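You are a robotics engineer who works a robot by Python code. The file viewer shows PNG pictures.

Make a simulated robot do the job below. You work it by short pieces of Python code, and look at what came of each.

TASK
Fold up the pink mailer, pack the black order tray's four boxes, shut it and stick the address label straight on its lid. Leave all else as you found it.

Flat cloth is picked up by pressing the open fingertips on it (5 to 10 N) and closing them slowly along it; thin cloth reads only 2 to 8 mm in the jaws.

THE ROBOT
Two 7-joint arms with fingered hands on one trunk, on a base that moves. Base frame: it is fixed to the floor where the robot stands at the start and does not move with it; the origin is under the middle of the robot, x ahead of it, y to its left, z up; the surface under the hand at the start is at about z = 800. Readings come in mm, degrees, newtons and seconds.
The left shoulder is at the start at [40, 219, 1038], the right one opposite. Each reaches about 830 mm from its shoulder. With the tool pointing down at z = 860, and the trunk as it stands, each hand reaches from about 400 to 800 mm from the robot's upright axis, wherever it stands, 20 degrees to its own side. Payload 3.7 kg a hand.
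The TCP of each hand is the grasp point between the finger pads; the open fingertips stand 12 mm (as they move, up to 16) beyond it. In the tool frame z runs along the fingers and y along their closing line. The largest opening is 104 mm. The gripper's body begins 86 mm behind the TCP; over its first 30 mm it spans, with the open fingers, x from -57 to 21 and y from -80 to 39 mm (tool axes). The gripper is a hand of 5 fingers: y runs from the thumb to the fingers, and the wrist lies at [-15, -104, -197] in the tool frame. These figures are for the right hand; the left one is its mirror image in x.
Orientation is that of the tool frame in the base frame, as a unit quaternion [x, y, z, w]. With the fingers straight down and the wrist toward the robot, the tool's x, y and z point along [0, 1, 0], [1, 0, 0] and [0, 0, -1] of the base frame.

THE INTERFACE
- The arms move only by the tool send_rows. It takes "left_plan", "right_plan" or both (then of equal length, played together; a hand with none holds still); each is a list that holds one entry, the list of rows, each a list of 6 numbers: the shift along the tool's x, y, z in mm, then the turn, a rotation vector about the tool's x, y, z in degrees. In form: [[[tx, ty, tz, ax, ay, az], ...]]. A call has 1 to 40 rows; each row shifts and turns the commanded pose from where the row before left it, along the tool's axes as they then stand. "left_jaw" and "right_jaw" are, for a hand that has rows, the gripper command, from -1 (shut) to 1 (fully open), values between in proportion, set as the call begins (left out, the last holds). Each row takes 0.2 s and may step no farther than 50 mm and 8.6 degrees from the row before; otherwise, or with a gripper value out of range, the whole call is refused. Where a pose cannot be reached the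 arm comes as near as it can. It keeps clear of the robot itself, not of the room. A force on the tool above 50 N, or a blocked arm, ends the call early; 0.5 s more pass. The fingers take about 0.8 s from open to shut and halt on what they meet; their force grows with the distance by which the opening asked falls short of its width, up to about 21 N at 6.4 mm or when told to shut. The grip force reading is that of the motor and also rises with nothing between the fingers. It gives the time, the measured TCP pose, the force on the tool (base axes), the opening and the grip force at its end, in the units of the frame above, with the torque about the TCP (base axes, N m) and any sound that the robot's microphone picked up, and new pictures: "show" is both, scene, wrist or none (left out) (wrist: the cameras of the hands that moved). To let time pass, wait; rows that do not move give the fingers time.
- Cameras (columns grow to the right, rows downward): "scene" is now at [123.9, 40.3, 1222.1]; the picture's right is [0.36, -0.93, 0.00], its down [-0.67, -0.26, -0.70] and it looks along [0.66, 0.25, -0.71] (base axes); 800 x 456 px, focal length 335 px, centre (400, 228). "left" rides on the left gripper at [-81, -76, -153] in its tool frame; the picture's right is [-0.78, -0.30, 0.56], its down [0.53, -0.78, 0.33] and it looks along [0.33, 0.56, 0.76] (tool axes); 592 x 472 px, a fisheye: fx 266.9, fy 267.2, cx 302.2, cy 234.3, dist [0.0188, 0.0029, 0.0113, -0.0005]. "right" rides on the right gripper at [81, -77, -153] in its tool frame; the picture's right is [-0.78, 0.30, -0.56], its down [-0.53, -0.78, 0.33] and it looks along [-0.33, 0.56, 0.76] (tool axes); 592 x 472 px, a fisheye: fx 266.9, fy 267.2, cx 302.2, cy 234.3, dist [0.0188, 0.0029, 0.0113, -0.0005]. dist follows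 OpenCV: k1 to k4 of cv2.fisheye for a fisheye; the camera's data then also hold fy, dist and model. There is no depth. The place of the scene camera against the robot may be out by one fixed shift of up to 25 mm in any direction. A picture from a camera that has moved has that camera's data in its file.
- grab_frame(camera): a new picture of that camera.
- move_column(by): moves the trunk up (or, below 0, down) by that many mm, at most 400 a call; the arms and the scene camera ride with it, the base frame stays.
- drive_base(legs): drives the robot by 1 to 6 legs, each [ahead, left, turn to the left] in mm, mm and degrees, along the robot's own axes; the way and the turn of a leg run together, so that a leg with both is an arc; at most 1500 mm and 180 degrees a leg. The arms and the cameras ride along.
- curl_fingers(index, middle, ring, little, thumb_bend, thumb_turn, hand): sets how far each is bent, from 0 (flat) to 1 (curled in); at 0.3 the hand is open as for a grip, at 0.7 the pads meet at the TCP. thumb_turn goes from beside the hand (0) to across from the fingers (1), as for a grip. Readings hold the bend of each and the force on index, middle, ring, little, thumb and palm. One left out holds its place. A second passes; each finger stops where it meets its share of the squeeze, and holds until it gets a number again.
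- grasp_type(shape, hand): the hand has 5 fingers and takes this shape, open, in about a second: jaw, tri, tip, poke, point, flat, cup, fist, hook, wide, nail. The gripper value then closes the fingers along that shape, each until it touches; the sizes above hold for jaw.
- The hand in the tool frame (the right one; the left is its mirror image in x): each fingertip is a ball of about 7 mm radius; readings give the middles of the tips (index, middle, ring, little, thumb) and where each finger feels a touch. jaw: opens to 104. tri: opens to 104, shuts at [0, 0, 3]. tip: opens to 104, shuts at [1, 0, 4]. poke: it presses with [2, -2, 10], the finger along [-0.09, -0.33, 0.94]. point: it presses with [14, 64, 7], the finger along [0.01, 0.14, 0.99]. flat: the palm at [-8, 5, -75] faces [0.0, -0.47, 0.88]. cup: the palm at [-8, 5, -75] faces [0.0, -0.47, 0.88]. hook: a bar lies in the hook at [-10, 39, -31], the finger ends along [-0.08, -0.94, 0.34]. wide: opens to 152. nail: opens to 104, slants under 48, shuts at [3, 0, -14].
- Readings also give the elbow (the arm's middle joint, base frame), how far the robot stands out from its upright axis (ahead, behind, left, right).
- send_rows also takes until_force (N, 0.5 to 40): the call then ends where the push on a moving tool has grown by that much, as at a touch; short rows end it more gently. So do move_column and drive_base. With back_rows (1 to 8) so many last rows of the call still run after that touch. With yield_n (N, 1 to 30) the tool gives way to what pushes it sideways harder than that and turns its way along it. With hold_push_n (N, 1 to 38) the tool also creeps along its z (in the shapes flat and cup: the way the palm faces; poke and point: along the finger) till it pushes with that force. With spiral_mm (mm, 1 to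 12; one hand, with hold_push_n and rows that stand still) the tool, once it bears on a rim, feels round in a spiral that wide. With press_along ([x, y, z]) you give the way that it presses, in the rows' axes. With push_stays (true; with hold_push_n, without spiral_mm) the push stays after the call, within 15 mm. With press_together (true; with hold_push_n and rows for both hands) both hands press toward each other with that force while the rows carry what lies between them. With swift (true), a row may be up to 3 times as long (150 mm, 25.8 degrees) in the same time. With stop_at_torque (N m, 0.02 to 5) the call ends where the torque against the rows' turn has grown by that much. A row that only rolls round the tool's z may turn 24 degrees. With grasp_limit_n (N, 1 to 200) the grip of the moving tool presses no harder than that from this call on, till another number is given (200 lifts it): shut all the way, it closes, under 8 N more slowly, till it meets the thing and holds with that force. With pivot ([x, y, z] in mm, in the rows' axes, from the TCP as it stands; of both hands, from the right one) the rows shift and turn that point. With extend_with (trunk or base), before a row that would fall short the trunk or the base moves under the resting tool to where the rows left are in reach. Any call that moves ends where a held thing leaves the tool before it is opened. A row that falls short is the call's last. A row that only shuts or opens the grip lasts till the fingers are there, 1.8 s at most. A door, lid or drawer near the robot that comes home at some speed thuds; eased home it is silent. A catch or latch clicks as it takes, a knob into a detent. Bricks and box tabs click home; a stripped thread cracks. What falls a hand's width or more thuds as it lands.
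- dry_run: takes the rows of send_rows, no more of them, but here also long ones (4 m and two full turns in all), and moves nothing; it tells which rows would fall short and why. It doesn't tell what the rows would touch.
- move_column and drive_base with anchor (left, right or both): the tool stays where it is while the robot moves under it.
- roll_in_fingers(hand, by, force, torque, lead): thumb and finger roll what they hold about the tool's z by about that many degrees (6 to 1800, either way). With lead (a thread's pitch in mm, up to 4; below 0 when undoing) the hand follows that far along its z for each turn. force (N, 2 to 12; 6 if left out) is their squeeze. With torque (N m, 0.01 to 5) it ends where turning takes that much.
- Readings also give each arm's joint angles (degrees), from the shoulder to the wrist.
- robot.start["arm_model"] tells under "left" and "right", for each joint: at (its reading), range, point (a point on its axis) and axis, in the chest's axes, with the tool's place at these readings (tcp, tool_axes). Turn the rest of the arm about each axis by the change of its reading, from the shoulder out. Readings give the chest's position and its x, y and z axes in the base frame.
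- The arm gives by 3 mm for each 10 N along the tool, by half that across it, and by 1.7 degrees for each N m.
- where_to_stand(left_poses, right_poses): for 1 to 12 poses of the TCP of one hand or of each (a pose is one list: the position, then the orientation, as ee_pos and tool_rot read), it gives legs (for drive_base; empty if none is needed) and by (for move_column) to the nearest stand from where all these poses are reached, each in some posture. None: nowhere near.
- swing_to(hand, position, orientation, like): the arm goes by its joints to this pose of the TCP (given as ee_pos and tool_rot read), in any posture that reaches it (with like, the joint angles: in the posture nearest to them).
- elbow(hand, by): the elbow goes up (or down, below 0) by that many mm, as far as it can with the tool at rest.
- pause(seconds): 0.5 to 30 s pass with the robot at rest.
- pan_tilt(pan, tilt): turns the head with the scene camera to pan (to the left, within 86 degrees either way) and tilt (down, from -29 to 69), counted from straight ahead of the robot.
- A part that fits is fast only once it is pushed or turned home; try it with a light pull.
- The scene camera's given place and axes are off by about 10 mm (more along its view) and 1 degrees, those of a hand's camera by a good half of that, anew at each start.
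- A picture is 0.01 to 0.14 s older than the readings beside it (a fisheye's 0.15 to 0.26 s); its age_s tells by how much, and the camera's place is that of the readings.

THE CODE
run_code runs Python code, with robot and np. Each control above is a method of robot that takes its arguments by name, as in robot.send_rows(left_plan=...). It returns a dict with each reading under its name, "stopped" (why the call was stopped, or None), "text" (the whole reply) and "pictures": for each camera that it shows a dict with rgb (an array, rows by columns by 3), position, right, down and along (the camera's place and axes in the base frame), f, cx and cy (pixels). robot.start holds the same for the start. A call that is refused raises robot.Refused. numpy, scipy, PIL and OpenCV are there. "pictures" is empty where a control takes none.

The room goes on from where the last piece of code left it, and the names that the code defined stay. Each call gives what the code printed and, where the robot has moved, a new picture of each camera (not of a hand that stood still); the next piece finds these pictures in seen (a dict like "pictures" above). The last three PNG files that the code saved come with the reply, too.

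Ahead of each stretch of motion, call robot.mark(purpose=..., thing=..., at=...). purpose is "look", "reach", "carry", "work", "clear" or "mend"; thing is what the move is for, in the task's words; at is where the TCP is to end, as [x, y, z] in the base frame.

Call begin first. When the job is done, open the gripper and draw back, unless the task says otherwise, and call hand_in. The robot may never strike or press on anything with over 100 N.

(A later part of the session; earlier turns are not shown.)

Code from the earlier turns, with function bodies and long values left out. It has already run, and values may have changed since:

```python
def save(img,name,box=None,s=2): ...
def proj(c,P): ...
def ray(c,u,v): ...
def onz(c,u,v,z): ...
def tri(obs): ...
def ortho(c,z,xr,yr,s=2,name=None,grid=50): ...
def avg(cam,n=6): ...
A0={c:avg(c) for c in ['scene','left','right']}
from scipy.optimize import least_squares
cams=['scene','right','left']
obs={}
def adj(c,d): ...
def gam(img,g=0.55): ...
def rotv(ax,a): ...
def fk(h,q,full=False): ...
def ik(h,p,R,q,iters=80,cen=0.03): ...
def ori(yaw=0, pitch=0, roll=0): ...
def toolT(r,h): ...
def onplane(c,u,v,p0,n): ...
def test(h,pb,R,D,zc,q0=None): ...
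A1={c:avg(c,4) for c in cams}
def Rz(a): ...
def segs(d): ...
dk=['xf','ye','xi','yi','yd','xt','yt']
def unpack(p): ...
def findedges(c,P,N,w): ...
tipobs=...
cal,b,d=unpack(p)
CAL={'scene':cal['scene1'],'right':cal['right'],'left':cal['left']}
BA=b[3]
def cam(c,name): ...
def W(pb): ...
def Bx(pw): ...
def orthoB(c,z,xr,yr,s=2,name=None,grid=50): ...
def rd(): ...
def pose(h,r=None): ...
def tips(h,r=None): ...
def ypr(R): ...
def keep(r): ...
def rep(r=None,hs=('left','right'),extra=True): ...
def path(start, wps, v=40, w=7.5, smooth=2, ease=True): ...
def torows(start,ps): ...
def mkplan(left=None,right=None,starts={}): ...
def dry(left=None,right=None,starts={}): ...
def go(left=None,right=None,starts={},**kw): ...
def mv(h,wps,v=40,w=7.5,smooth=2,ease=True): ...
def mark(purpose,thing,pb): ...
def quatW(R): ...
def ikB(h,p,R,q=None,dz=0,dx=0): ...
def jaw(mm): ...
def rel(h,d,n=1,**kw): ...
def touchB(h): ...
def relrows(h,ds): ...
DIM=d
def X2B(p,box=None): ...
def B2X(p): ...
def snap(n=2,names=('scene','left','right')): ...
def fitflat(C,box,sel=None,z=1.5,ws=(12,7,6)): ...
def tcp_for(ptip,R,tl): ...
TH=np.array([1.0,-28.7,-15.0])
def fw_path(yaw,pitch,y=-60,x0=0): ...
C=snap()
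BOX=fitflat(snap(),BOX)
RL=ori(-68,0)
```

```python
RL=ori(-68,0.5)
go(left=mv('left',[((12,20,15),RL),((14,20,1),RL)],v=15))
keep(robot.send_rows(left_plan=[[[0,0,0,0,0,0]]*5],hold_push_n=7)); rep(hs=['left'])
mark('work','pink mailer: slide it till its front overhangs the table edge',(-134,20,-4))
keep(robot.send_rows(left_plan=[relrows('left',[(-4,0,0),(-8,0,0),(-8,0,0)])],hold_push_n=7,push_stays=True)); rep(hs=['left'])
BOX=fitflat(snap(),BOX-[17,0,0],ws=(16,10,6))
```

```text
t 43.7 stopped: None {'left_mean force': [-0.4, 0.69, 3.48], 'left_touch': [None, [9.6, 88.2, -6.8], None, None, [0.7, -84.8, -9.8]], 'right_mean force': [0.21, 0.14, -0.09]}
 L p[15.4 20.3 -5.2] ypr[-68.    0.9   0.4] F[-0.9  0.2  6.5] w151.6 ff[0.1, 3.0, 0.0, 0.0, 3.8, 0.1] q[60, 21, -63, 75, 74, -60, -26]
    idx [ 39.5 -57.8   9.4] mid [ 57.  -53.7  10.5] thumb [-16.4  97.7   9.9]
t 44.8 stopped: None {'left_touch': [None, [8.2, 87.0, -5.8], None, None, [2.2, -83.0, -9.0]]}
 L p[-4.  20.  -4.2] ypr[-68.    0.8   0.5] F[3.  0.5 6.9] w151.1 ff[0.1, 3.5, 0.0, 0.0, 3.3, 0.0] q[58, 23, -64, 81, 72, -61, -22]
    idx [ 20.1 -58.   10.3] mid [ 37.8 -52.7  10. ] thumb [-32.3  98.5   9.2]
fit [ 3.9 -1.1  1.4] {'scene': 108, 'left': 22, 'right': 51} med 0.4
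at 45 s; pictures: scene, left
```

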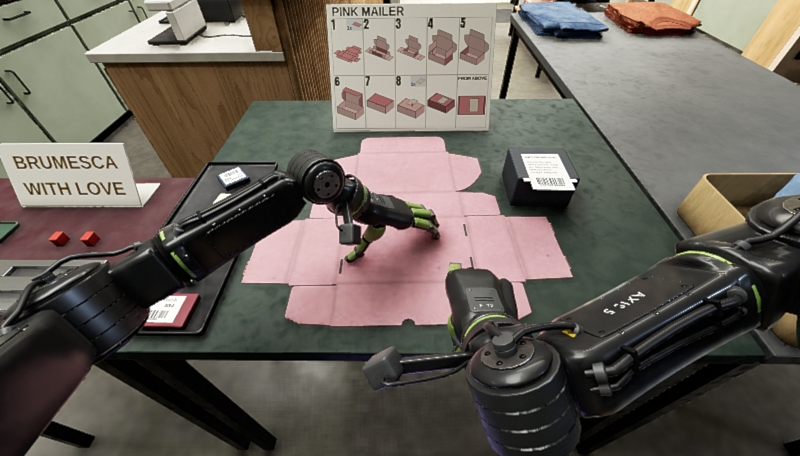

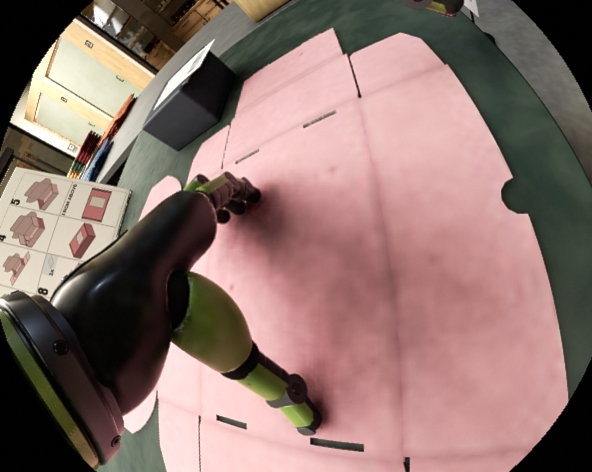

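```python
mark('mend','pink mailer: press on the base with the finger pads',(-4,20,-10))
keep(robot.curl_fingers(hand='left',index=0.02,middle=0.02,ring=0.02)); print(rd()['left_fingertips'],rd()['left_bend']); rep(hs=['left'])
```

```text
[[-11.3, 93.9, -22.5], [11.1, 94.7, -13.5], [31.8, 91.9, -18.5], [45.6, 77.0, -36.7], [3.2, -83.8, -14.4]] [0.01, 0.09, 0.06, 0.0, 0.0, 1.0]
t 46.1 stopped: None {'left_mean force': [0.44, -0.11, 5.74], 'left_touch': [None, [11.1, 96.1, -8.4], None, None, [2.6, -83.9, -8.8]], 'right_mean force': [-0.16, -0.09, 0.1]}
 L p[-5.  20.6 -6.6] ypr[-68.1   0.4   0.3] F[0.3 0.1 5.4] w163.8 ff[0.1, 0.6, 0.0, 0.0, 4.8, 0.0] q[58, 23, -64, 81, 72, -61, -21]
    idx [ 19.5 -70.6  16.4] mid [ 40.6 -63.    7.6] thumb [-33.4  99.6   7.2]
at 46 s; pictures: scene, left
```

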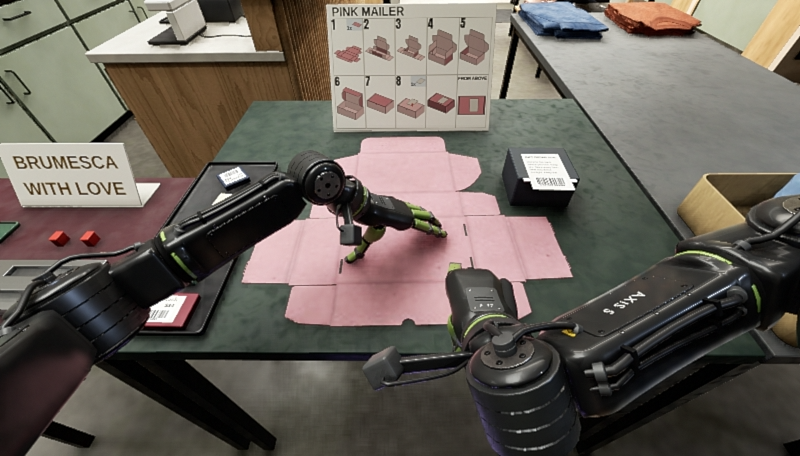

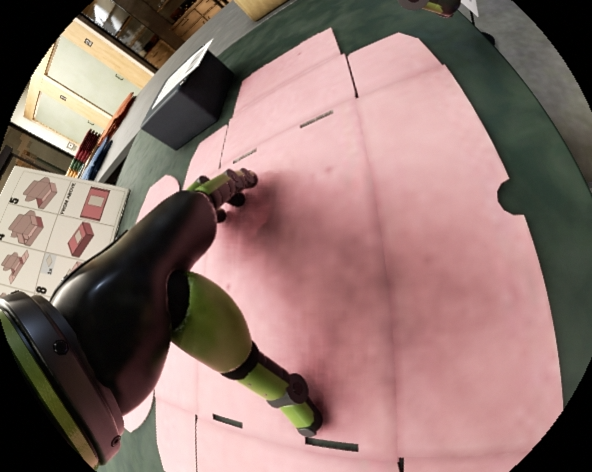

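```python
mark('work','pink mailer: slide it till its front overhangs the table edge',(-150,20,-8))
rows=[[0,0,0.5,0.3,0,0]]*2+[[0]*6]*2+relrows('left',[(-4,0,0),(-8,0,0),(-8,0,0)])
keep(robot.send_rows(left_plan=[rows],hold_push_n=9,push_stays=True)); rep(hs=['left'])
BOX=fitflat(snap(),BOX-[10,0,0],ws=(16,10,6))
```

```text
t 47.0 stopped: stopped in row 2 (left hand): the held thing left the tool; the commanded pose is now the measured one {'left_touch': [None, None, None, None, [3.3, -83.6, -9.2]]}
 L p[-4.7 18.6 -6.4] ypr[-68.1  -0.6   0.2] F[ 0.1 -0.3  2.2] w163.8 ff[0.0, 0.0, 0.1, 0.0, 2.0, 0.0] q[59, 23, -64, 81, 72, -62, -21]
    idx [ 19.7 -72.5  15. ] mid [ 43.4 -73.   12.5] thumb [-33.   97.4   8.8]
fit [ 5.1 -1.3  1.5] {'scene': 90, 'left': 22, 'right': 52} med 0.44
at 47 s; pictures: scene
```

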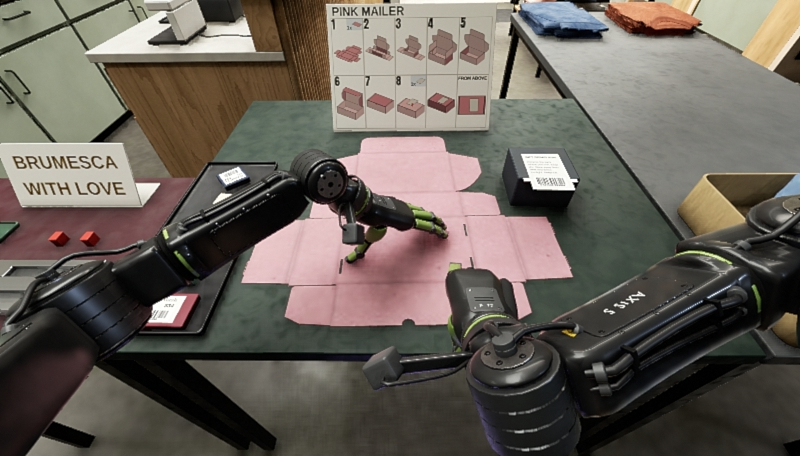

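```python
rows=[[0,0,1.2,0.85,0,0]]*2+[[0]*6]*3+relrows('left',[(-4,0,0),(-8,0,0),(-8,0,0)])
keep(robot.send_rows(left_plan=[rows],hold_push_n=9,push_stays=True)); rep(hs=['left'])
BOX=fitflat(snap(),BOX-[10,0,0],ws=(16,10,6))
```

```text
t 49.0 stopped: None {'left_touch': [None, [14.4, 104.6, -14.5], None, None, [5.6, -83.0, -9.8]]}
 L p[-22.6  18.9  -8.2] ypr[-67.9  -1.7   0.4] F[3.1 0.7 7.3] w163.7 ff[0.0, 3.4, 0.1, 0.0, 5.0, 0.0] q[58, 24, -65, 85, 69, -63, -17]
    idx [  2.1 -72.7  11.3] mid [ 30.  -72.6   8.6] thumb [-48.2  97.7   9.5]
fit [ 2.2 -1.1  1.5] {'scene': 104, 'left': 46, 'right': 52} med 0.47
at 49 s; pictures: scene, left
```

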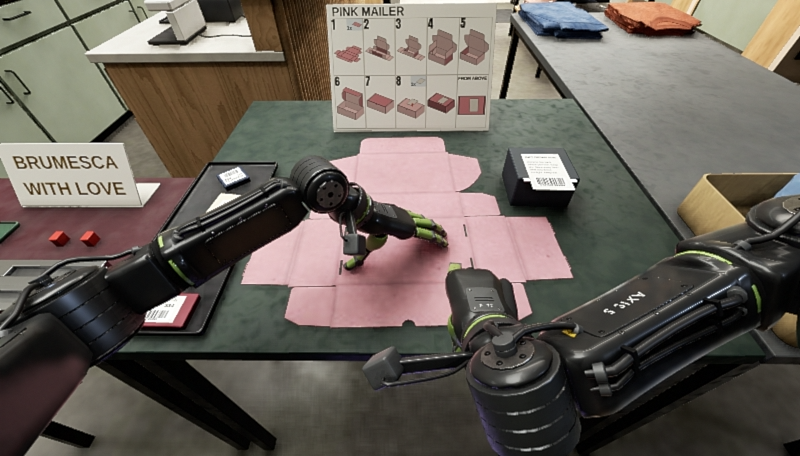

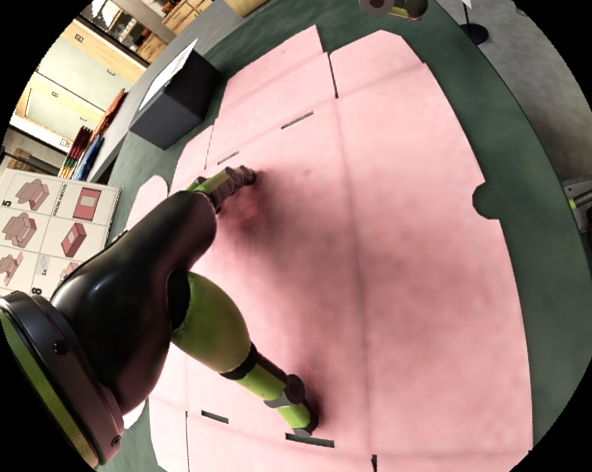

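```python
def triB(o):
    P,e=tri(o); return Bx(P),e
s0=adj(A0['scene'],cal['scene0']); r0=cam(A0['right'],'right'); l0=cam(A0['left'],'left'); s1=cam(A1['scene'],'scene')
V={'scene':s0,'right':r0,'left':l0}
for n,ex in[('labNL',(1108/2,332/2)),('labNR',(1208/2,333/2)),('labFL',(1076/2,256/2)),('dispFL',(1048/2,245/2)),('dispBotNL',(1056/2,375/2))]:
    print(n,*triB([(V[c],u,v) for c,u,v in obs[n]]+[(s1,*ex)]))
print('labFR',*triB([(r0,1101/4,30+701/4),(s0,1159/2,337/2),(s1,1163/2,257/2)]))
print('dispFR',*triB([(r0,1163/4,30+701/4),(s0,1191/2,336/2),(s1,1177/2,246/2)]))
print('dispNL',*triB([(r0,781/4,30+665/4),(l0,230+929/4,100+165/4),(s1,1071/2,307/2)]))
print('barL',*triB([(r0,790/4,30+690/4),(l0,230+947/4,100+176/4),(s1,1086/2,312/2)]))
rep()
```

```text
labNL [  86.1 -240.5   70.9] [array([0.8, 0.2]), array([-0.9,  0.5]), array([-1. , -0.2]), array([ 0.4, -0.2])]
labNR [  82.9 -318.9   71.9] [array([-0.3,  0.7]), array([-0.4, -0.5]), array([-0.1, -0. ])]
labFL [ 200.7 -244.6   73.5] [array([-0.1,  0.1]), array([-0.2, -0.1]), array([-0.3, -0.2]), array([0.4, 0.2])]
dispFL [ 227.  -225.1   70.8] [array([ 0., -0.]), array([ 0.3, -0.2]), array([0.1, 0.4]), array([ 0.1, -0. ])]
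dispBotNL [ 120.  -223.    -0.2] [array([0.1, 0.6]), array([-0.3,  0.6]), array([ 0.4, -0.2]), array([-0.9, -0.9])]
labFR [ 194.2 -320.2   78.2] [array([-0.2, -0. ]), array([-0.1,  1. ]), array([ 0. , -0.9])]
dispFR [ 218.5 -342.7   74.1] [array([0.1, 0.7]), array([ 0. , -0.3]), array([-0.4, -0.1])]
dispNL [ 120.1 -222.3   72.2] [array([ 0.9, -0.7]), array([-1.6,  1.8]), array([ 2.3, -0.1])]
barL [ 114.2 -230.1   70.7] [array([-0. , -0.1]), array([-0., -0.]), array([0.1, 0.1])]
t 49.0 stopped: None {'left_touch': [None, [14.4, 104.6, -14.5], None, None, [5.6, -83.0, -9.8]]}
 L p[-22.6  18.9  -8.2] ypr[-67.9  -1.7   0.4] F[3.1 0.7 7.3] w163.7 ff[0.0, 3.4, 0.1, 0.0, 5.0, 0.0] q[58, 24, -65, 85, 69, -63, -17]
    idx [  2.1 -72.7  11.3] mid [ 30.  -72.6   8.6] thumb [-48.2  97.7   9.5]
 R p[-173.1  -70.    60. ] ypr[-0.4 14.8  0.3] F[-0.5  0.4  0.1] w42.7 ff[0.0, 0.1, 0.0, 0.1, 0.0, 0.0] q[77, 30, -105, 143, 18, -108, 110]
    idx [-149.5  -68.7   81. ] mid [-188.9  -79.5  104.2] thumb [-204.6  -68.5   67.8]
at 49 s; pictures: none, as the robot has not moved
```

```python
mark('reach','pink mailer: fingertips behind the side panels',(0,-230,25))
keep(robot.curl_fingers(hand='right',index=0.02)); print(rd()['right_fingertips'],rd()['left_fingertips'])
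IR=np.array(rd()['right_fingertips'][0]); ML=np.array(rd()['left_fingertips'][1])
Rr=ori(-5,-18); Rl=ori(0,-18)
pr=mv('right',[(tcp_for((40,-190,75),ori(-3,-8),IR),ori(-3,-8)),(tcp_for((88,-219,30),Rr,IR),Rr),(tcp_for((92,-219,14),Rr,IR),Rr)])
pl=mv('left',[(pose('left')[0]+[0,5,35],ori(-62,-4)),(tcp_for((80,215,50),ori(-10,-15),ML),ori(-10,-15)),(tcp_for((92,236,14),Rl,ML),Rl)])
dry(pl,pr)
print(ikB('right',*pr[-1])[1]); print(ikB('left',*pl[-1])[1])
```

```text
[[7.5, 48.2, -6.7], [-9.4, -3.9, -46.8], [-25.0, -6.7, -55.3], [-36.7, -7.3, -61.7], [1.3, -28.5, -15.6]] [[-11.3, 93.5, -22.4], [14.5, 104.0, -19.8], [32.9, 95.1, -22.6], [45.6, 77.0, -36.7], [6.0, -83.2, -15.3]]
dry: every row is in reach
left fingertips at the last pose, as now bent (base frame): [[602.0, 474.0, 813.0], [614.0, 499.0, 808.0], [609.0, 519.0, 812.0], [598.0, 532.0, 832.0], [434.0, 515.0, 862.0]]
right fingertips at the last pose, as now bent (base frame): [[554.0, 47.0, 815.0], [514.0, 39.0, 869.0], [510.0, 24.0, 878.0], [508.0, 12.0, 885.0], [483.0, 56.0, 846.0]]
e   0 a  0 mar  42 q[ 78.  39. -84.  76.  68. -73.  45.] elb[-239. -397.  264.] wr[   4. -234.  242.]
e   0 a  0 mar  37 q[ 71.  45. -76.  93.  63. -78.  47.] elb[-268.  434.  245.] wr[-51. 237. 247.]
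at 50 s; pictures: scene, right
```

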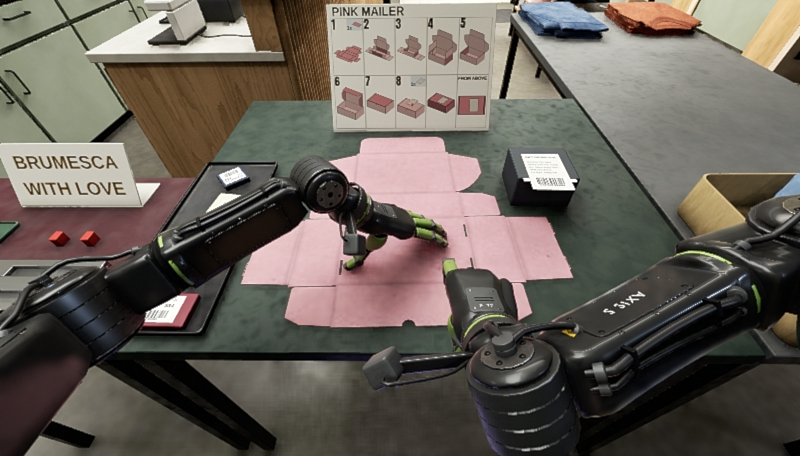

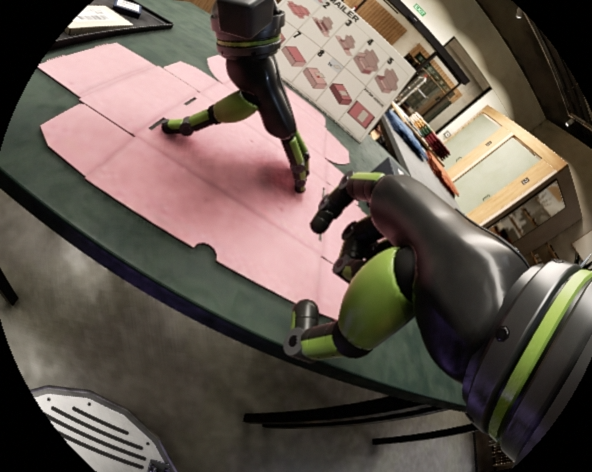

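```python
print(rd()['right_bend'],rd()['right_shape'],rd()['right_finger forces'],rd()['stopped'])
g=robot.grab_frame(camera='right'); print(g['text'][:1500]); print(list(g.keys()))
```

```text
[0.42, 0.93, 0.95, 0.96, 0.41, 1.0] fingers [0.0, 0.1, 0.0, 0.0, 0.0, 0.1] None
taken
['stopped', 'text', 'taken', 'pictures']
at 50 s; pictures: none, as the robot has not moved
```

```python
IR=np.array([11.3,94,-22])
pr=mv('right',[(tcp_for((40,-190,80),ori(-3,-8),IR),ori(-3,-8)),(tcp_for((88,-218,36),Rr,IR),Rr)])
pl=mv('left',[(pose('left')[0]+[0,5,35],ori(-62,-4)),(tcp_for((80,215,50),ori(-10,-15),ML),ori(-10,-15)),(tcp_for((92,236,16),Rl,ML),Rl)])
go(pl,pr); rep(); print(rd()['right_bend'],rd()['right_fingertips'],rd()['left_fingertips'])
```

```text
t 51.2 stopped: stopped in row 3 (left hand): the held thing left the tool; the commanded pose is now the measured one {}
 L p[-24.4  26.9   4.4] ypr[-64.4  -3.3  -0.1] F[ 0.5 -0.3 -0.2] w163.3 ff[0.1, 0.1, 0.0, 0.0, 0.0, 0.1] q[59, 25, -65, 88, 67, -66, -11]
    idx [  6.4 -63.3  21.4] mid [ 30.2 -60.4  14.6] thumb [-56.9 102.4  23.6]
 R p[-157.1  -87.8   61.7] ypr[-1.  12.1 -0. ] F[ 0.3 -0.3 -0.1] w86.4 ff[0.0, 0.0, 0.0, 0.0, 0.1, 0.0] q[78, 36, -102, 142, 22, -102, 106]
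    idx [-89.5 -79.6  88.6] mid [-170.9  -96.9  106.6] thumb [-188.2  -85.9   71. ]
[0.24, 0.93, 0.95, 0.96, 0.41, 1.0] [[9.4, 71.6, -12.2], [-9.4, -3.9, -46.8], [-25.0, -6.7, -55.3], [-36.7, -7.3, -61.7], [1.3, -28.5, -15.6]] [[-11.3, 93.5, -22.4], [11.4, 101.6, -16.0], [32.9, 95.1, -22.6], [45.6, 77.0, -36.7], [3.4, -83.1, -14.5]]
at 51 s; pictures: scene, right, left
```

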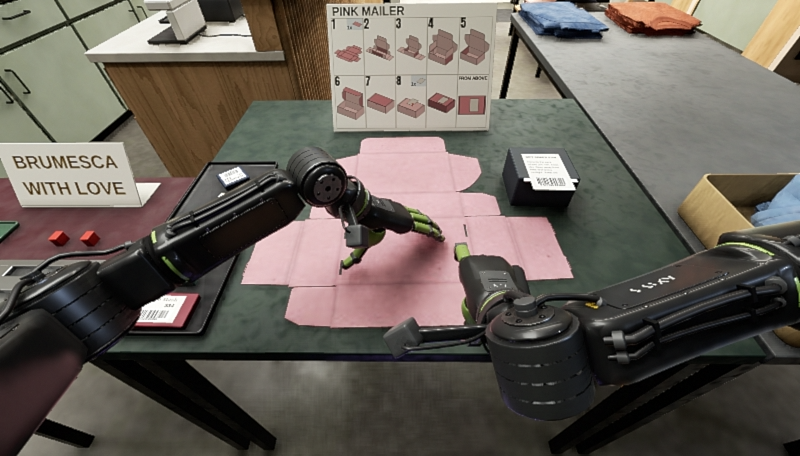

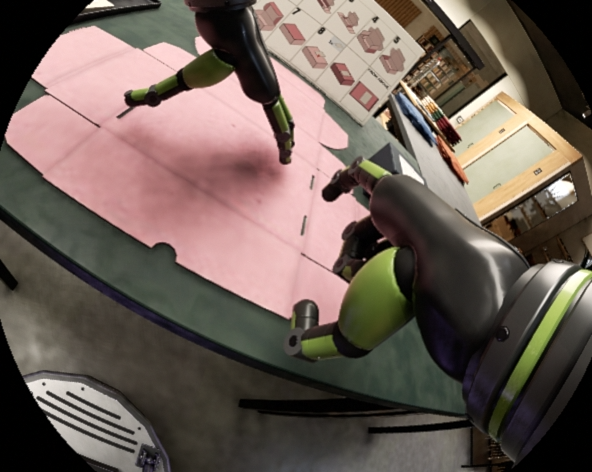

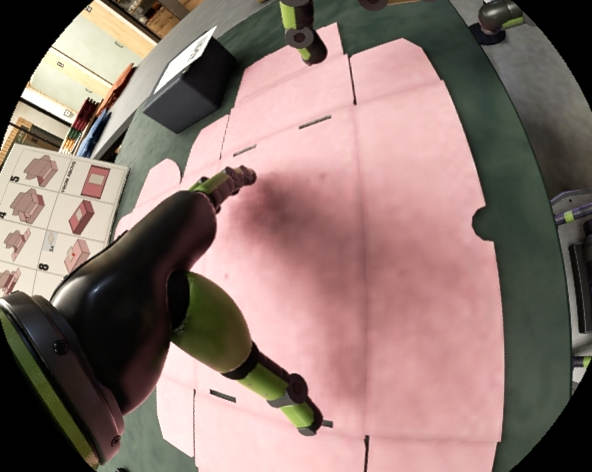

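```python
ML=np.array(rd()['left_fingertips'][1])
pr=mv('right',[(tcp_for((40,-190,80),ori(-3,-8),IR),ori(-3,-8)),(tcp_for((88,-218,30),Rr,IR),Rr)])
pl=mv('left',[(pose('left')[0]+[0,15,30],ori(-56,-6)),(tcp_for((80,215,50),ori(-10,-15),ML),ori(-10,-15)),(tcp_for((92,236,16),Rl,ML),Rl)])
go(pl,pr); rep(); print(rd()['right_bend'],rd()['right_fingertips'],rd()['left_fingertips']); print(tips('left'))
```

```text
t 53.7 stopped: None {}
 L p[-10.2 224.1  31.5] ypr[ -0.  -18.   -0.2] F[-0.3 -0.5  0.5] w163.3 ff[0.0, 0.1, 0.0, 0.0, 0.0, 0.0] q[61, 42, -59, 93, 56, -86, 42]
    idx [ 85.7 212.7  23.9] mid [ 93.1 234.4  16.5] thumb [-84.7 227.6  70.9]
 R p[  -9.7 -218.1   38. ] ypr[ -5.  -17.9  -0.1] F[ 0.8 -0.4  0.4] w109.3 ff[0.1, 0.0, 0.1, 0.0, 0.1, 0.0] q[86, 47, -95, 94, 71, -71, 56]
    idx [  86.2 -215.2   30. ] mid [   0.2 -228.3   83.7] thumb [ -31.8 -214.8   61.6]
[0.02, 0.93, 0.95, 0.96, 0.41, 1.0] [[11.2, 93.1, -21.8], [-9.4, -3.9, -46.8], [-25.0, -6.7, -55.3], [-36.7, -7.3, -61.7], [1.3, -28.5, -15.6]] [[-11.3, 93.5, -22.4], [10.4, 102.8, -17.7], [32.9, 95.1, -22.6], [45.6, 77.0, -36.7], [3.4, -83.1, -14.5]]
[[ 85.7 212.7  23.9]
 [ 93.1 234.4  16.5]
 [ 87.3 256.9  23.5]
 [ 74.5 269.6  42.4]
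 [-84.7 227.6  70.9]]
at 54 s; pictures: scene, right, left
```

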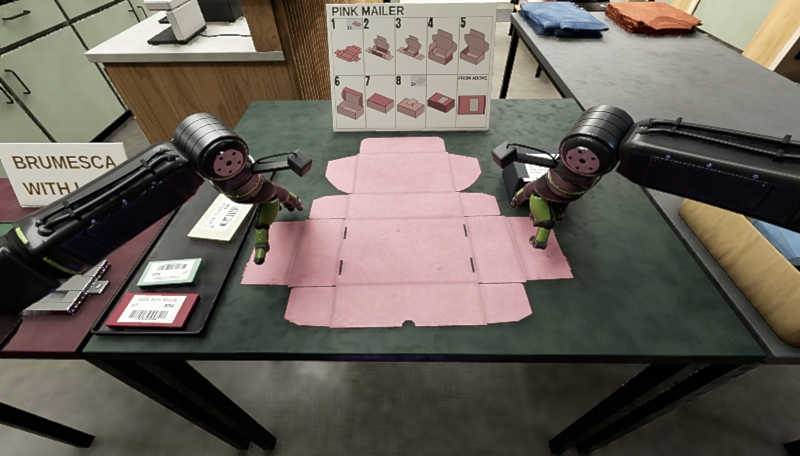

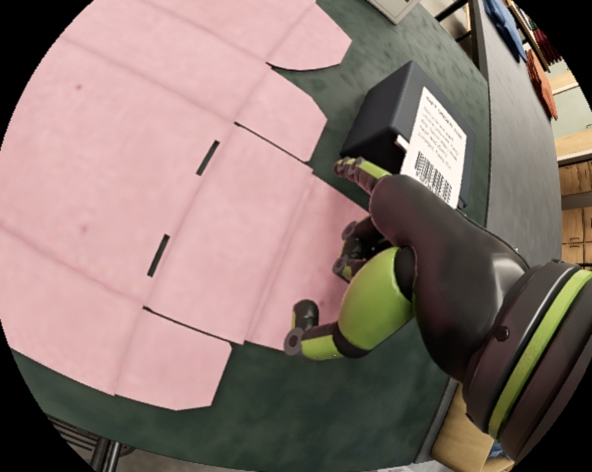

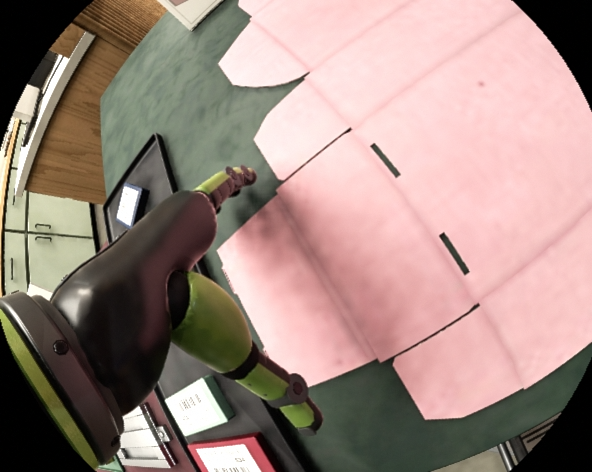

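```python
SN=[({c:avg(c,2) for c in cams},BOX.copy())]
tl=tips('left')[1]; tr=tips('right')[0]
go(mv('left',[(pose('left')[0]+[0,0,11-tl[2]],pose('left')[1])],v=8),mv('right',[(pose('right')[0]+[94-tr[0],-218-tr[1],11-tr[2]],pose('right')[1])],v=8))
keep(robot.send_rows(left_plan=[[[0]*6]*5],right_plan=[[[0]*6]*5],hold_push_n=2)); rep()
mark('work','pink mailer: slide it till its front overhangs the table edge',(-160,-218,16))
ds=[(-4,0,0),(-7,0,0),(-7,0,0),(-7,0,0)]
keep(robot.send_rows(left_plan=[relrows('left',ds)],right_plan=[relrows('right',ds)])); rep()
C=snap(); BOX=fitflat(C,[-10,-1,0.5],ws=(16,10,6))
```

```text
t 57.0 stopped: None {'left_mean force': [-0.14, -0.09, 0.61], 'left_touch': [None, [11.4, 105.6, -10.4], None, None, None], 'right_mean force': [-0.03, 0.14, 0.08]}
 L p[ -8.8 222.   22.7] ypr[ -0.  -17.7  -0.2] F[0.6 0.2 2.1] w163.3 ff[0.0, 1.4, 0.0, 0.0, 0.0, 0.0] q[60, 42, -60, 93, 55, -85, 42]
    idx [ 87.1 210.6  15.6] mid [ 95.2 232.8   7.3] thumb [-83.5 225.6  61.7]
 R p[  -2.6 -221.8   15.2] ypr[ -5.  -17.8  -0. ] F[-0.1 -0.3  0.6] w109.2 ff[0.0, 0.0, 0.0, 0.1, 0.1, 0.1] q[84, 46, -96, 91, 69, -68, 56]
    idx [  93.3 -219.     7.4] mid [   7.2 -232.1   60.9] thumb [ -24.7 -218.6   38.8]
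t 58.3 stopped: None {'left_touch': [None, [10.9, 105.0, -10.7], None, None, None], 'right_touch': [[12.5, 91.5, -16.5], None, None, None, None]}
 L p[-34.7 223.3  21.1] ypr[ -0.  -17.6  -0.2] F[ 0.3 -0.4  2.6] w163.3 ff[0.0, 2.3, 0.0, 0.0, 0.1, 0.0] q[58, 45, -59, 100, 55, -86, 46]
    idx [ 61.2 211.9  14.2] mid [ 69.4 234.    4. ] thumb [-109.5  226.9   60. ]
 R p[ -28.8 -222.8   15.5] ypr[ -5.3 -18.    0.1] F[ 1.2  0.4 -0.4] w108.7 ff[0.4, 0.1, 0.1, 0.1, 0.1, 0.1] q[83, 49, -96, 98, 67, -69, 59]
    idx [  69.  -220.1    7.6] mid [ -18.9 -233.2   61.2] thumb [ -50.9 -219.5   39.1]
fit [-10.3   1.2  -0.2] {'scene': 98, 'left': 31, 'right': 31} med 0.33
at 58 s; pictures: scene, right, left
```

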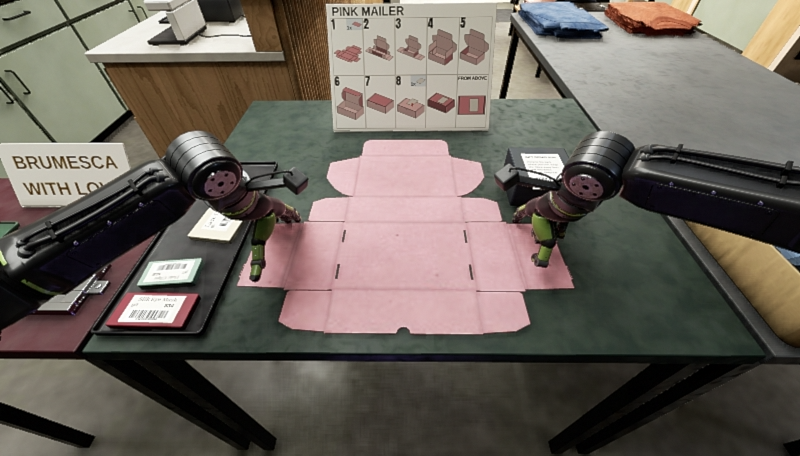

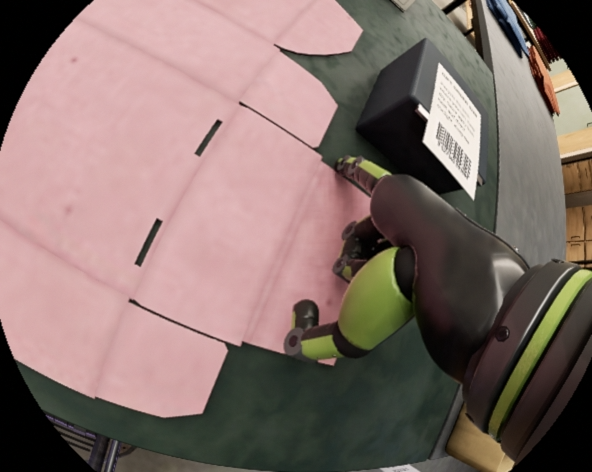

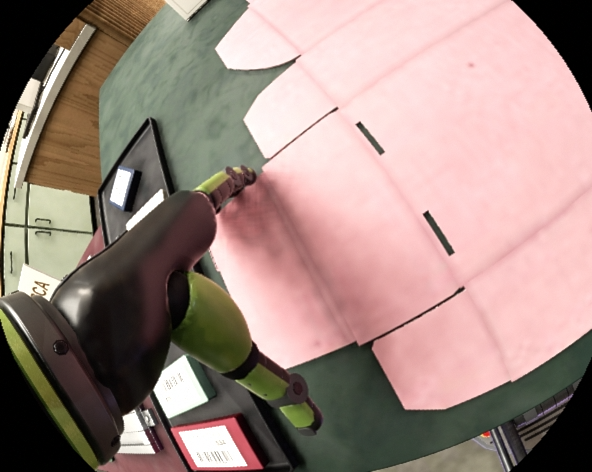

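```python
SN.append(({c:avg(c,2) for c in cams},BOX.copy()))
ds=[(-3,0,-0.7),(-3,0,-0.5)]
keep(robot.send_rows(left_plan=[relrows('left',[(-3,0,0)]*2)],right_plan=[relrows('right',ds)]))
keep(robot.drive_base(legs=[[-126,0,0]])); rep(); print(rd()['robot x, y, heading'])
C=snap(); BOX=fitflat(C,[-142,1,0],sel=lambda P:P[:,0]>-70,ws=(16,10,6))
```

```text
t 61.2 stopped: None {'left_touch': [None, [11.3, 107.8, -15.8], None, None, None], 'right_touch': [[11.0, 90.9, -16.9], None, None, None, None]}
 L p[-163.7  223.9   22.4] ypr[ -0.  -17.6  -0.2] F[-1.5 -1.1  2.8] w163.3 ff[0.1, 3.0, 0.0, 0.0, 0.0, 0.1] q[57, 46, -59, 101, 55, -86, 46]
    idx [-67.8 212.5  15.5] mid [-56.9 234.9   9.5] thumb [-238.5  227.5   61.3]
 R p[-158.4 -220.9   13.6] ypr[ -4.9 -17.9   0. ] F[ 1.5 -0.4  1.1] w108.5 ff[0.7, 0.0, 0.0, 0.1, 0.1, 0.0] q[83, 50, -96, 99, 67, -70, 60]
    idx [ -62.  -218.2    6.1] mid [-148.5 -231.2   59.3] thumb [-180.5 -217.7   37.2]
[-159.1, 369.2, -7.3]
fit [-123.8    4.8   -3.9] {'scene': 50, 'left': 16, 'right': 18} med 0.43
at 61 s; pictures: scene, right, left
```

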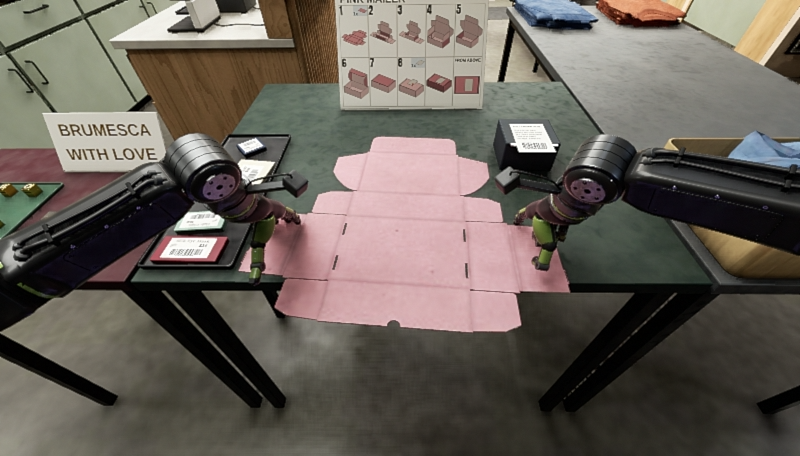

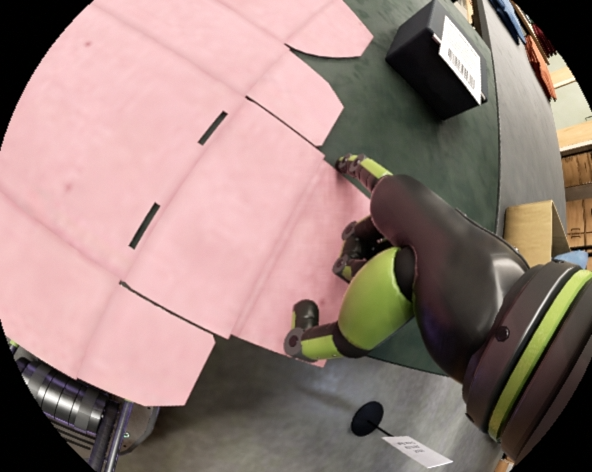

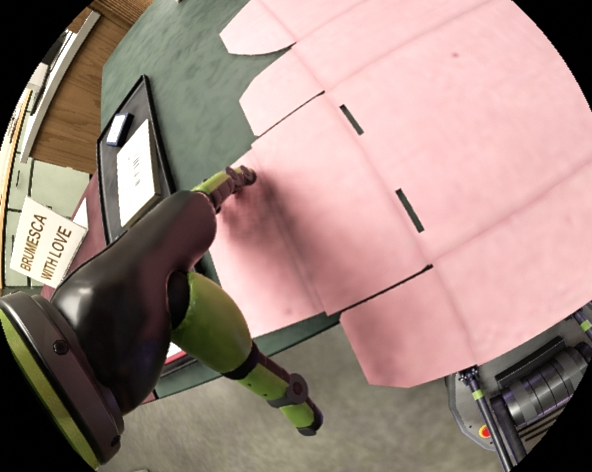

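```python
SN.append(({c:avg(c,2) for c in cams},BOX.copy()))
mark('mend','pink mailer: draw its left side level',(-166,224,22))
Rl=ori(0,-22); ML=np.array([10.4,102.8,-17.7])
go(left=mv('left',[(tcp_for((-52,235,22),Rl,ML),Rl),(tcp_for((-22,236,20),Rl,ML),Rl),(tcp_for((-19,236,5),Rl,ML),Rl)],v=14)); rep(hs=['left'])
keep(robot.send_rows(left_plan=[[[0]*6]*2+relrows('left',[(-3,0,0)]+[(-5,0,0)]*8)],hold_push_n=2.5)); rep(hs=['left'])
C=snap(); BOX=fitflat(C,[-138,1,-0.5],sel=lambda P:P[:,0]>-70,ws=(16,10,6))
```

```text
t 62.9 stopped: None {'left_touch': [None, [11.3, 106.3, -11.1], None, None, None]}
 L p[-120.4  226.    29.3] ypr[ -0.2 -21.6  -0.2] F[-1.2  0.   3.3] w163.3 ff[0.0, 2.7, 0.1, 0.0, 0.1, 0.0] q[62, 38, -59, 85, 58, -88, 38]
    idx [-25.3 214.4  15.8] mid [-17.6 236.4   7.1] thumb [-192.4  229.8   73.3]
t 65.6 stopped: None {'right_touch': [[11.2, 91.1, -17.8], None, None, None, None]}
 L p[-163.6  226.1   30.4] ypr[ -0.2 -22.   -0.1] F[0.  1.1 0.8] w163.3 ff[0.0, 0.0, 0.1, 0.0, 0.1, 0.1] q[59, 44, -58, 97, 58, -90, 44]
    idx [-68.5 214.5  16.2] mid [-52.9 237.4  11.5] thumb [-235.2  229.9   74.9]
fit [-136.     2.6   -0.9] {'scene': 57, 'left': 13, 'right': 18} med 0.5
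at 66 s; pictures: scene, left
```

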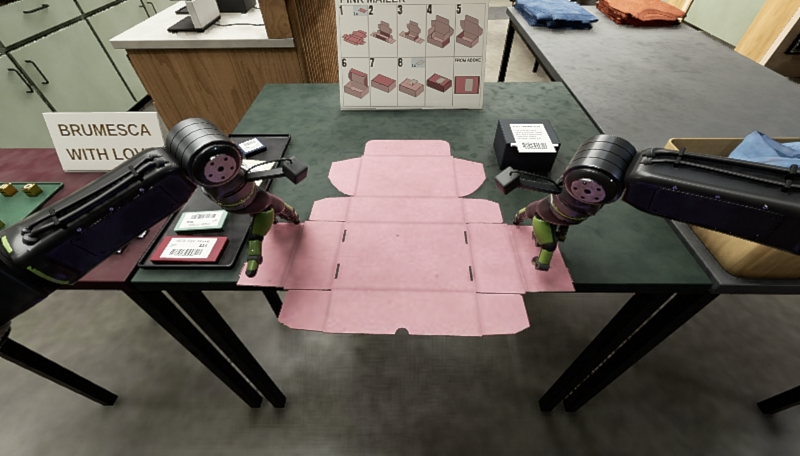

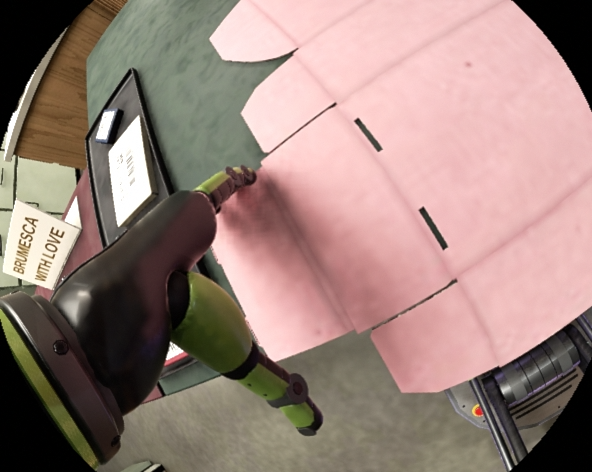

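```python
SN.append(({c:avg(c,2) for c in cams},BOX.copy()))
sets=[({'scene0':A0['scene'],'right':A0['right'],'left':A0['left']},0),(A1,0)]+[(s_[0],i+1) for i,s_ in enumerate(SN)]
nb=len(SN)+1
p=np.r_[cal['scene0'],CAL['scene'],CAL['right'],CAL['left'],[DIM[k] for k in dk],np.zeros(3),np.concatenate([s_[1] for s_ in SN])]
def unp(p):
    c_={k:p[6*i:6*i+6] for i,k in enumerate(['scene0','scene','right','left'])}; d_=dict(DIM); d_.update(zip(dk,p[24:31])); return c_,d_,p[31:].reshape(-1,3)
tipobs2=[(('scene' if t[0]=='scene1' else t[0]),)+t[1:] for t in tipobs]
ZT=2.0
for w in(10,6,5):
    c_,d_,bs=unp(p); P,N=segs(d_); P=P+[0,0,ZT]; E=[]
    for S,bi in sets:
        for k,c in S.items():
            e=findedges(adj(c,c_[k]),W(X2B(P,bs[bi])),N@Rz(BA+bs[bi][2]).T,w)
            if bi>=3: e=[x for x in e if P[x[0],0]>-70]
            if e: E.append((k,c,bi,[x[0] for x in e],np.array([x[1] for x in e]),np.array([x[2] for x in e])))
    def res(p):
        c_,d_,bs=unp(p); P,N=segs(d_); P=P+[0,0,ZT]; rr=[]
        for k,c,bi,idx,uv,nn in E: rr+=list(((proj(adj(c,c_[k]),W(X2B(P[idx],bs[bi])))-uv)*nn).sum(1)/0.6)
        for k,c,u,v,(pp,R),t in tipobs2: rr+=list((proj(adj(c,c_[k]),pp+R@t)-[u,v])/0.7)
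        for k in c_:
            sc=(15,1.2) if k[0]=='s' else (5,.6); rr+=list(c_[k][:3]/sc[0])+list(c_[k][3:]/sc[1])
        return np.array(rr)
    s=least_squares(res,p,loss='soft_l1'); p=s.x; print(s.cost,len(s.fun))
c_,d_,bs=unp(p); np.set_printoptions(precision=2); print(c_,{k:round(float(v),1) for k,v in d_.items()},bs,s.fun[-34:-24]*.7); np.set_printoptions(precision=1)
CAL={k:c_[k] for k in cams}; DIM=d_; BOX=bs[-1].copy()
orthoB(cam(SN[-1][0]['scene'],'scene'),2,(-330,300),(-380,500),1.7,'a.png')
```

```text
197.79231658887755 1276
190.61609311067946 1195
181.60673610250717 1117
{'scene0': array([ 4.59, 16.25, 11.81, -0.08, -0.84,  0.04]), 'scene': array([ 7.43, 16.49, 13.26,  0.06, -0.93,  0.01]), 'right': array([-5.69,  3.2 , -1.8 ,  0.19,  0.99,  0.3 ]), 'left': array([ 5.69, -5.22,  4.99,  0.63,  1.01,  0.55])} {'xf': 158.8, 'ye': 196.5, 'xi': 75.7, 'yi': 286.4, 'yd': 182.8, 'xt': 1619.0, 'yt': 109.2, 'xs': 82.0, 'xb': 0.0} [[   0.3    -0.86   -0.  ]
 [   2.35   -2.67    1.59]
 [ -10.21    0.77   -0.21]
 [-122.23    5.79   -4.04]
 [-134.44    2.33   -0.99]] [ 0.11  2.44  3.54 -0.37 -1.99  2.17  0.23  2.87 -0.2  -0.23]
at 66 s; pictures: a.png
```

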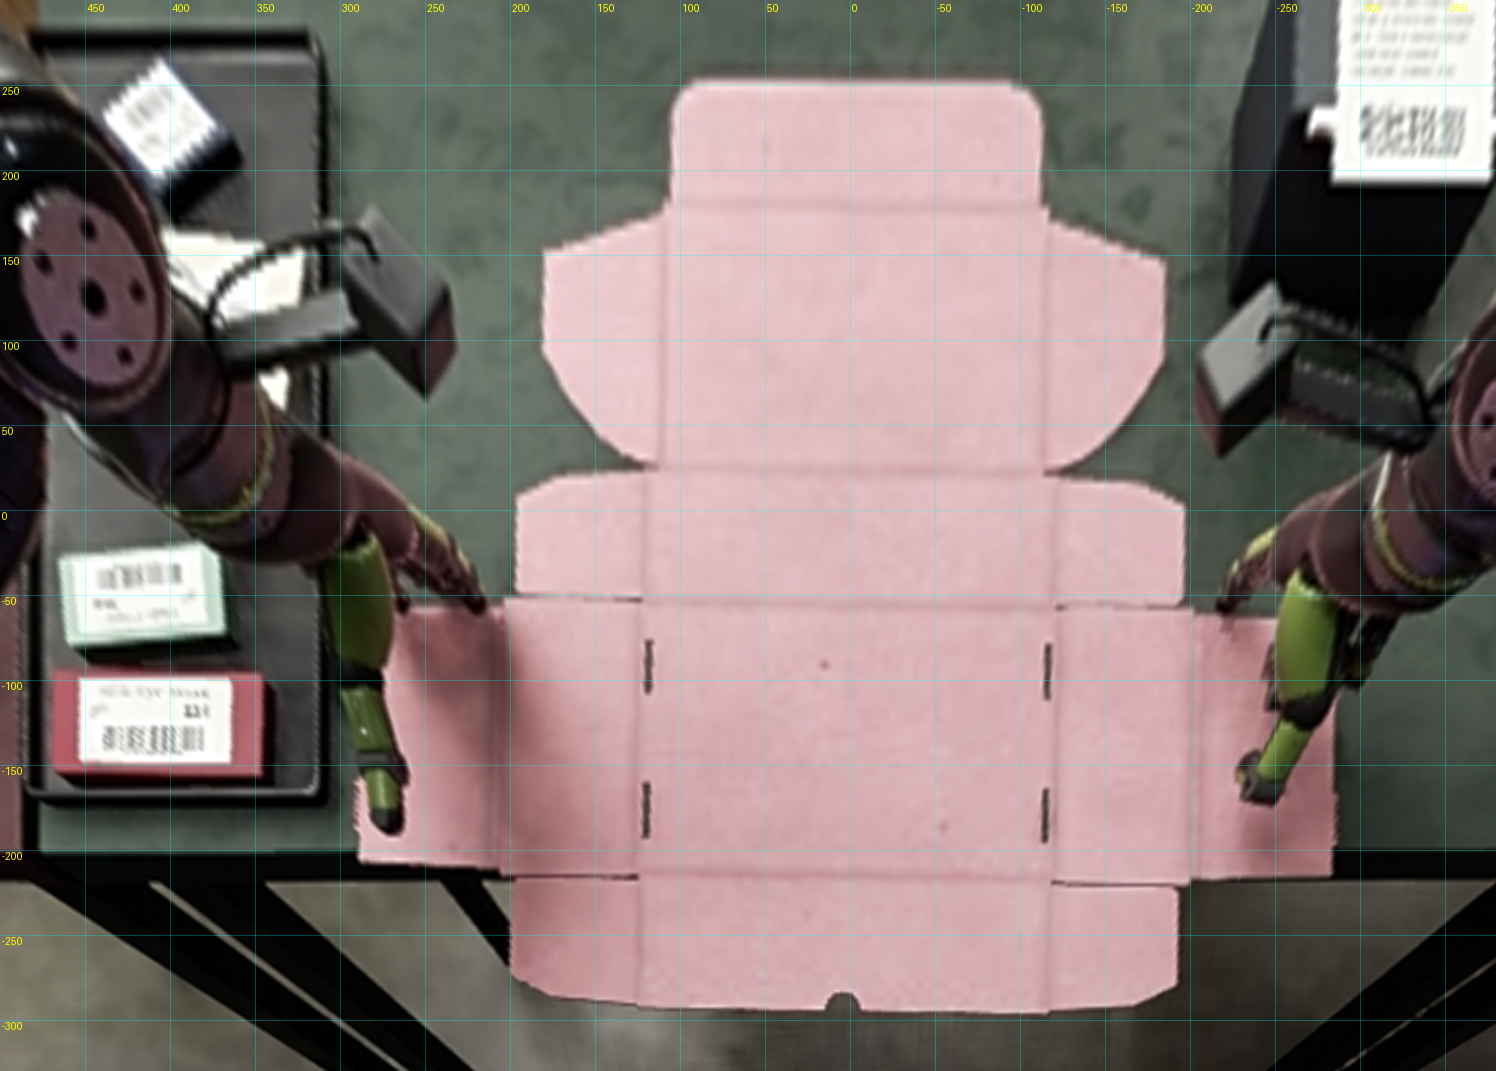

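```python
DIM['xt']=387.3
mark('work','pink mailer: slide it till its front overhangs the table edge',(-168,-221,14))
keep(robot.send_rows(left_plan=[relrows('left',[(2,0,-3),(0,0,-3),(-4,0,0),(-6,0,0),(-6,0,0),(-5,0,0)])],right_plan=[relrows('right',[(0,0,0),(0,0,0),(0,0,0),(-3,0,0),(-3,0,0),(-3,0,0)])])); rep()
C=snap(); BOX=fitflat(C,[-146,1,-0.3],sel=lambda P:P[:,0]>-70,ws=(12,8,6))
```

```text
t 67.3 stopped: None {'left_touch': [None, [11.2, 104.4, -12.0], None, None, None]}
 L p[-180.5  225.6   26.6] ypr[ -0.2 -20.7  -0.1] F[2.3 0.2 3.7] w163.3 ff[0.1, 4.7, 0.0, 0.0, 0.0, 0.1] q[57, 46, -58, 102, 57, -90, 46]
    idx [-85.2 214.   14.4] mid [-76.8 237.5   6. ] thumb [-253.1  229.3   69.6]
 R p[-167.8 -220.6   14.8] ypr[ -5.  -18.    0.1] F[-0.5 -0.1 -0.5] w112.7 ff[0.1, 0.0, 0.0, 0.0, 0.1, 0.1] q[83, 51, -96, 101, 66, -70, 61]
    idx [ -65.9 -217.3    9. ] mid [-157.9 -231.    60.5] thumb [-189.9 -217.4   38.4]
fit [-148.8   -0.8    1.2] {'scene': 54, 'left': 14, 'right': 16} med 0.13
at 67 s; pictures: scene, right, left
```

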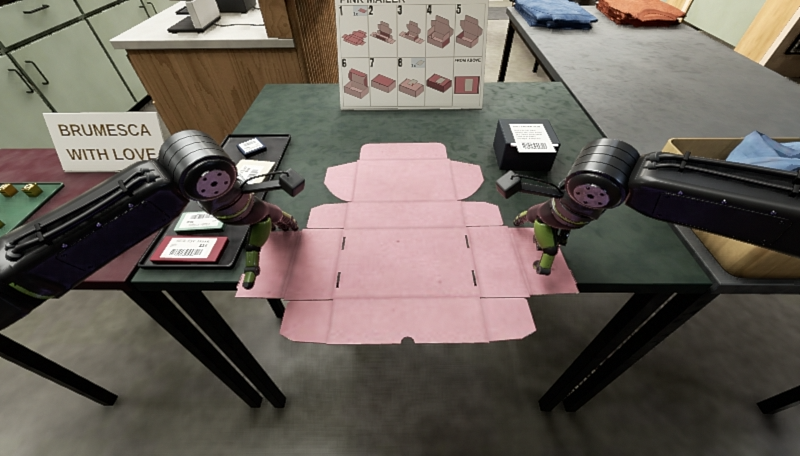

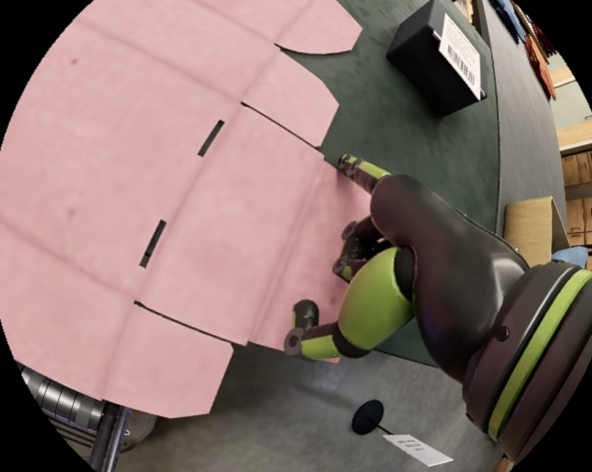

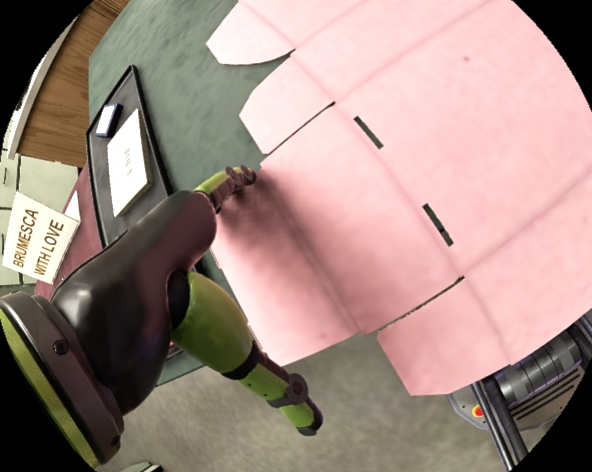

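```python
def RB(R): return Rz(BOX[2])@R
def tipat(pbox,R,tl): R=RB(R); return (tcp_for(X2B(pbox),R,tl),R)
def at(pbox,R): return (X2B(pbox),RB(R))
def wjaw(mm): return float(np.clip(mm/152*2-1,-1,1))
RF=ori(5,28)
pl=mv('left',[(pose('left')[0]+[0,-5,35],ori(-5,-18)),at((0,70,50),ori(-70,0)),at((0,42,32),ori(-86,0.6)),at((0,42,20),ori(-86,0.6))])
pr=mv('right',[(pose('right')[0]+[-5,5,35],ori(-3,-12)),tipat((-150,-90,45),ori(3,20),TH),tipat((-182,-55,18),RF,TH),tipat((-180,-55,-13),RF,TH)])
dry(pl,pr)
mark('reach','pink mailer: hold the base, thumb under the front wall',pr[-1][0])
go(pl,pr,left_jaw=wjaw(100),right_jaw=jaw(42)); rep(); print(rd()['left_fingertips'],rd()['right_fingertips'])
```

```text
dry: every row is in reach
left fingertips at the last pose, as now bent (base frame): [[333.0, 246.0, 839.0], [356.0, 235.0, 833.0], [378.0, 243.0, 838.0], [391.0, 260.0, 852.0], [356.0, 422.0, 830.0]]
right fingertips at the last pose, as now bent (base frame): [[268.0, 270.0, 855.0], [167.0, 252.0, 826.0], [160.0, 236.0, 831.0], [156.0, 224.0, 837.0], [161.0, 262.0, 786.0]]
t 70.6 stopped: None {'left_touch': [None, [16.0, 57.7, 11.5], None, None, None], 'right_touch': [None, None, None, None, [-3.3, -31.3, -8.2]]}
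 L p[-149.9   42.    21.1] ypr[-84.8   0.9  -1. ] F[0.6 1.5 7.1] w99.4 ff[0.0, 6.0, 0.0, 0.0, 0.0, 0.0] q[59, 25, -59, 80, 84, -72, -42]
    idx [-150.9  -15.4   19.5] mid [-133.   -12.6   17.8] thumb [-155.5  100.1   18.1]
 R p[-297.1  -59.   -11.9] ypr[ 6.1 28.  -0.1] F[-1.6 -0.1  3.3] w42.0 ff[0.1, 0.0, 0.0, 0.0, 4.0, 0.0] q[60, 31, -117, 134, -20, -102, 105]
    idx [-279.7  -55.8   13.4] mid [-321.4  -71.    27.6] thumb [-328.9  -60.3  -12. ]
[[-6.1, 57.0, 2.6], [12.0, 55.8, 4.0], [27.5, 57.0, -0.3], [43.2, 56.0, -19.1], [-0.3, -58.4, 2.0]] [[1.3, 27.5, -14.1], [-9.4, -3.9, -46.8], [-24.9, -7.1, -56.1], [-36.9, -8.6, -62.0], [2.1, -28.0, -14.8]]
at 71 s; pictures: scene, right, left
```

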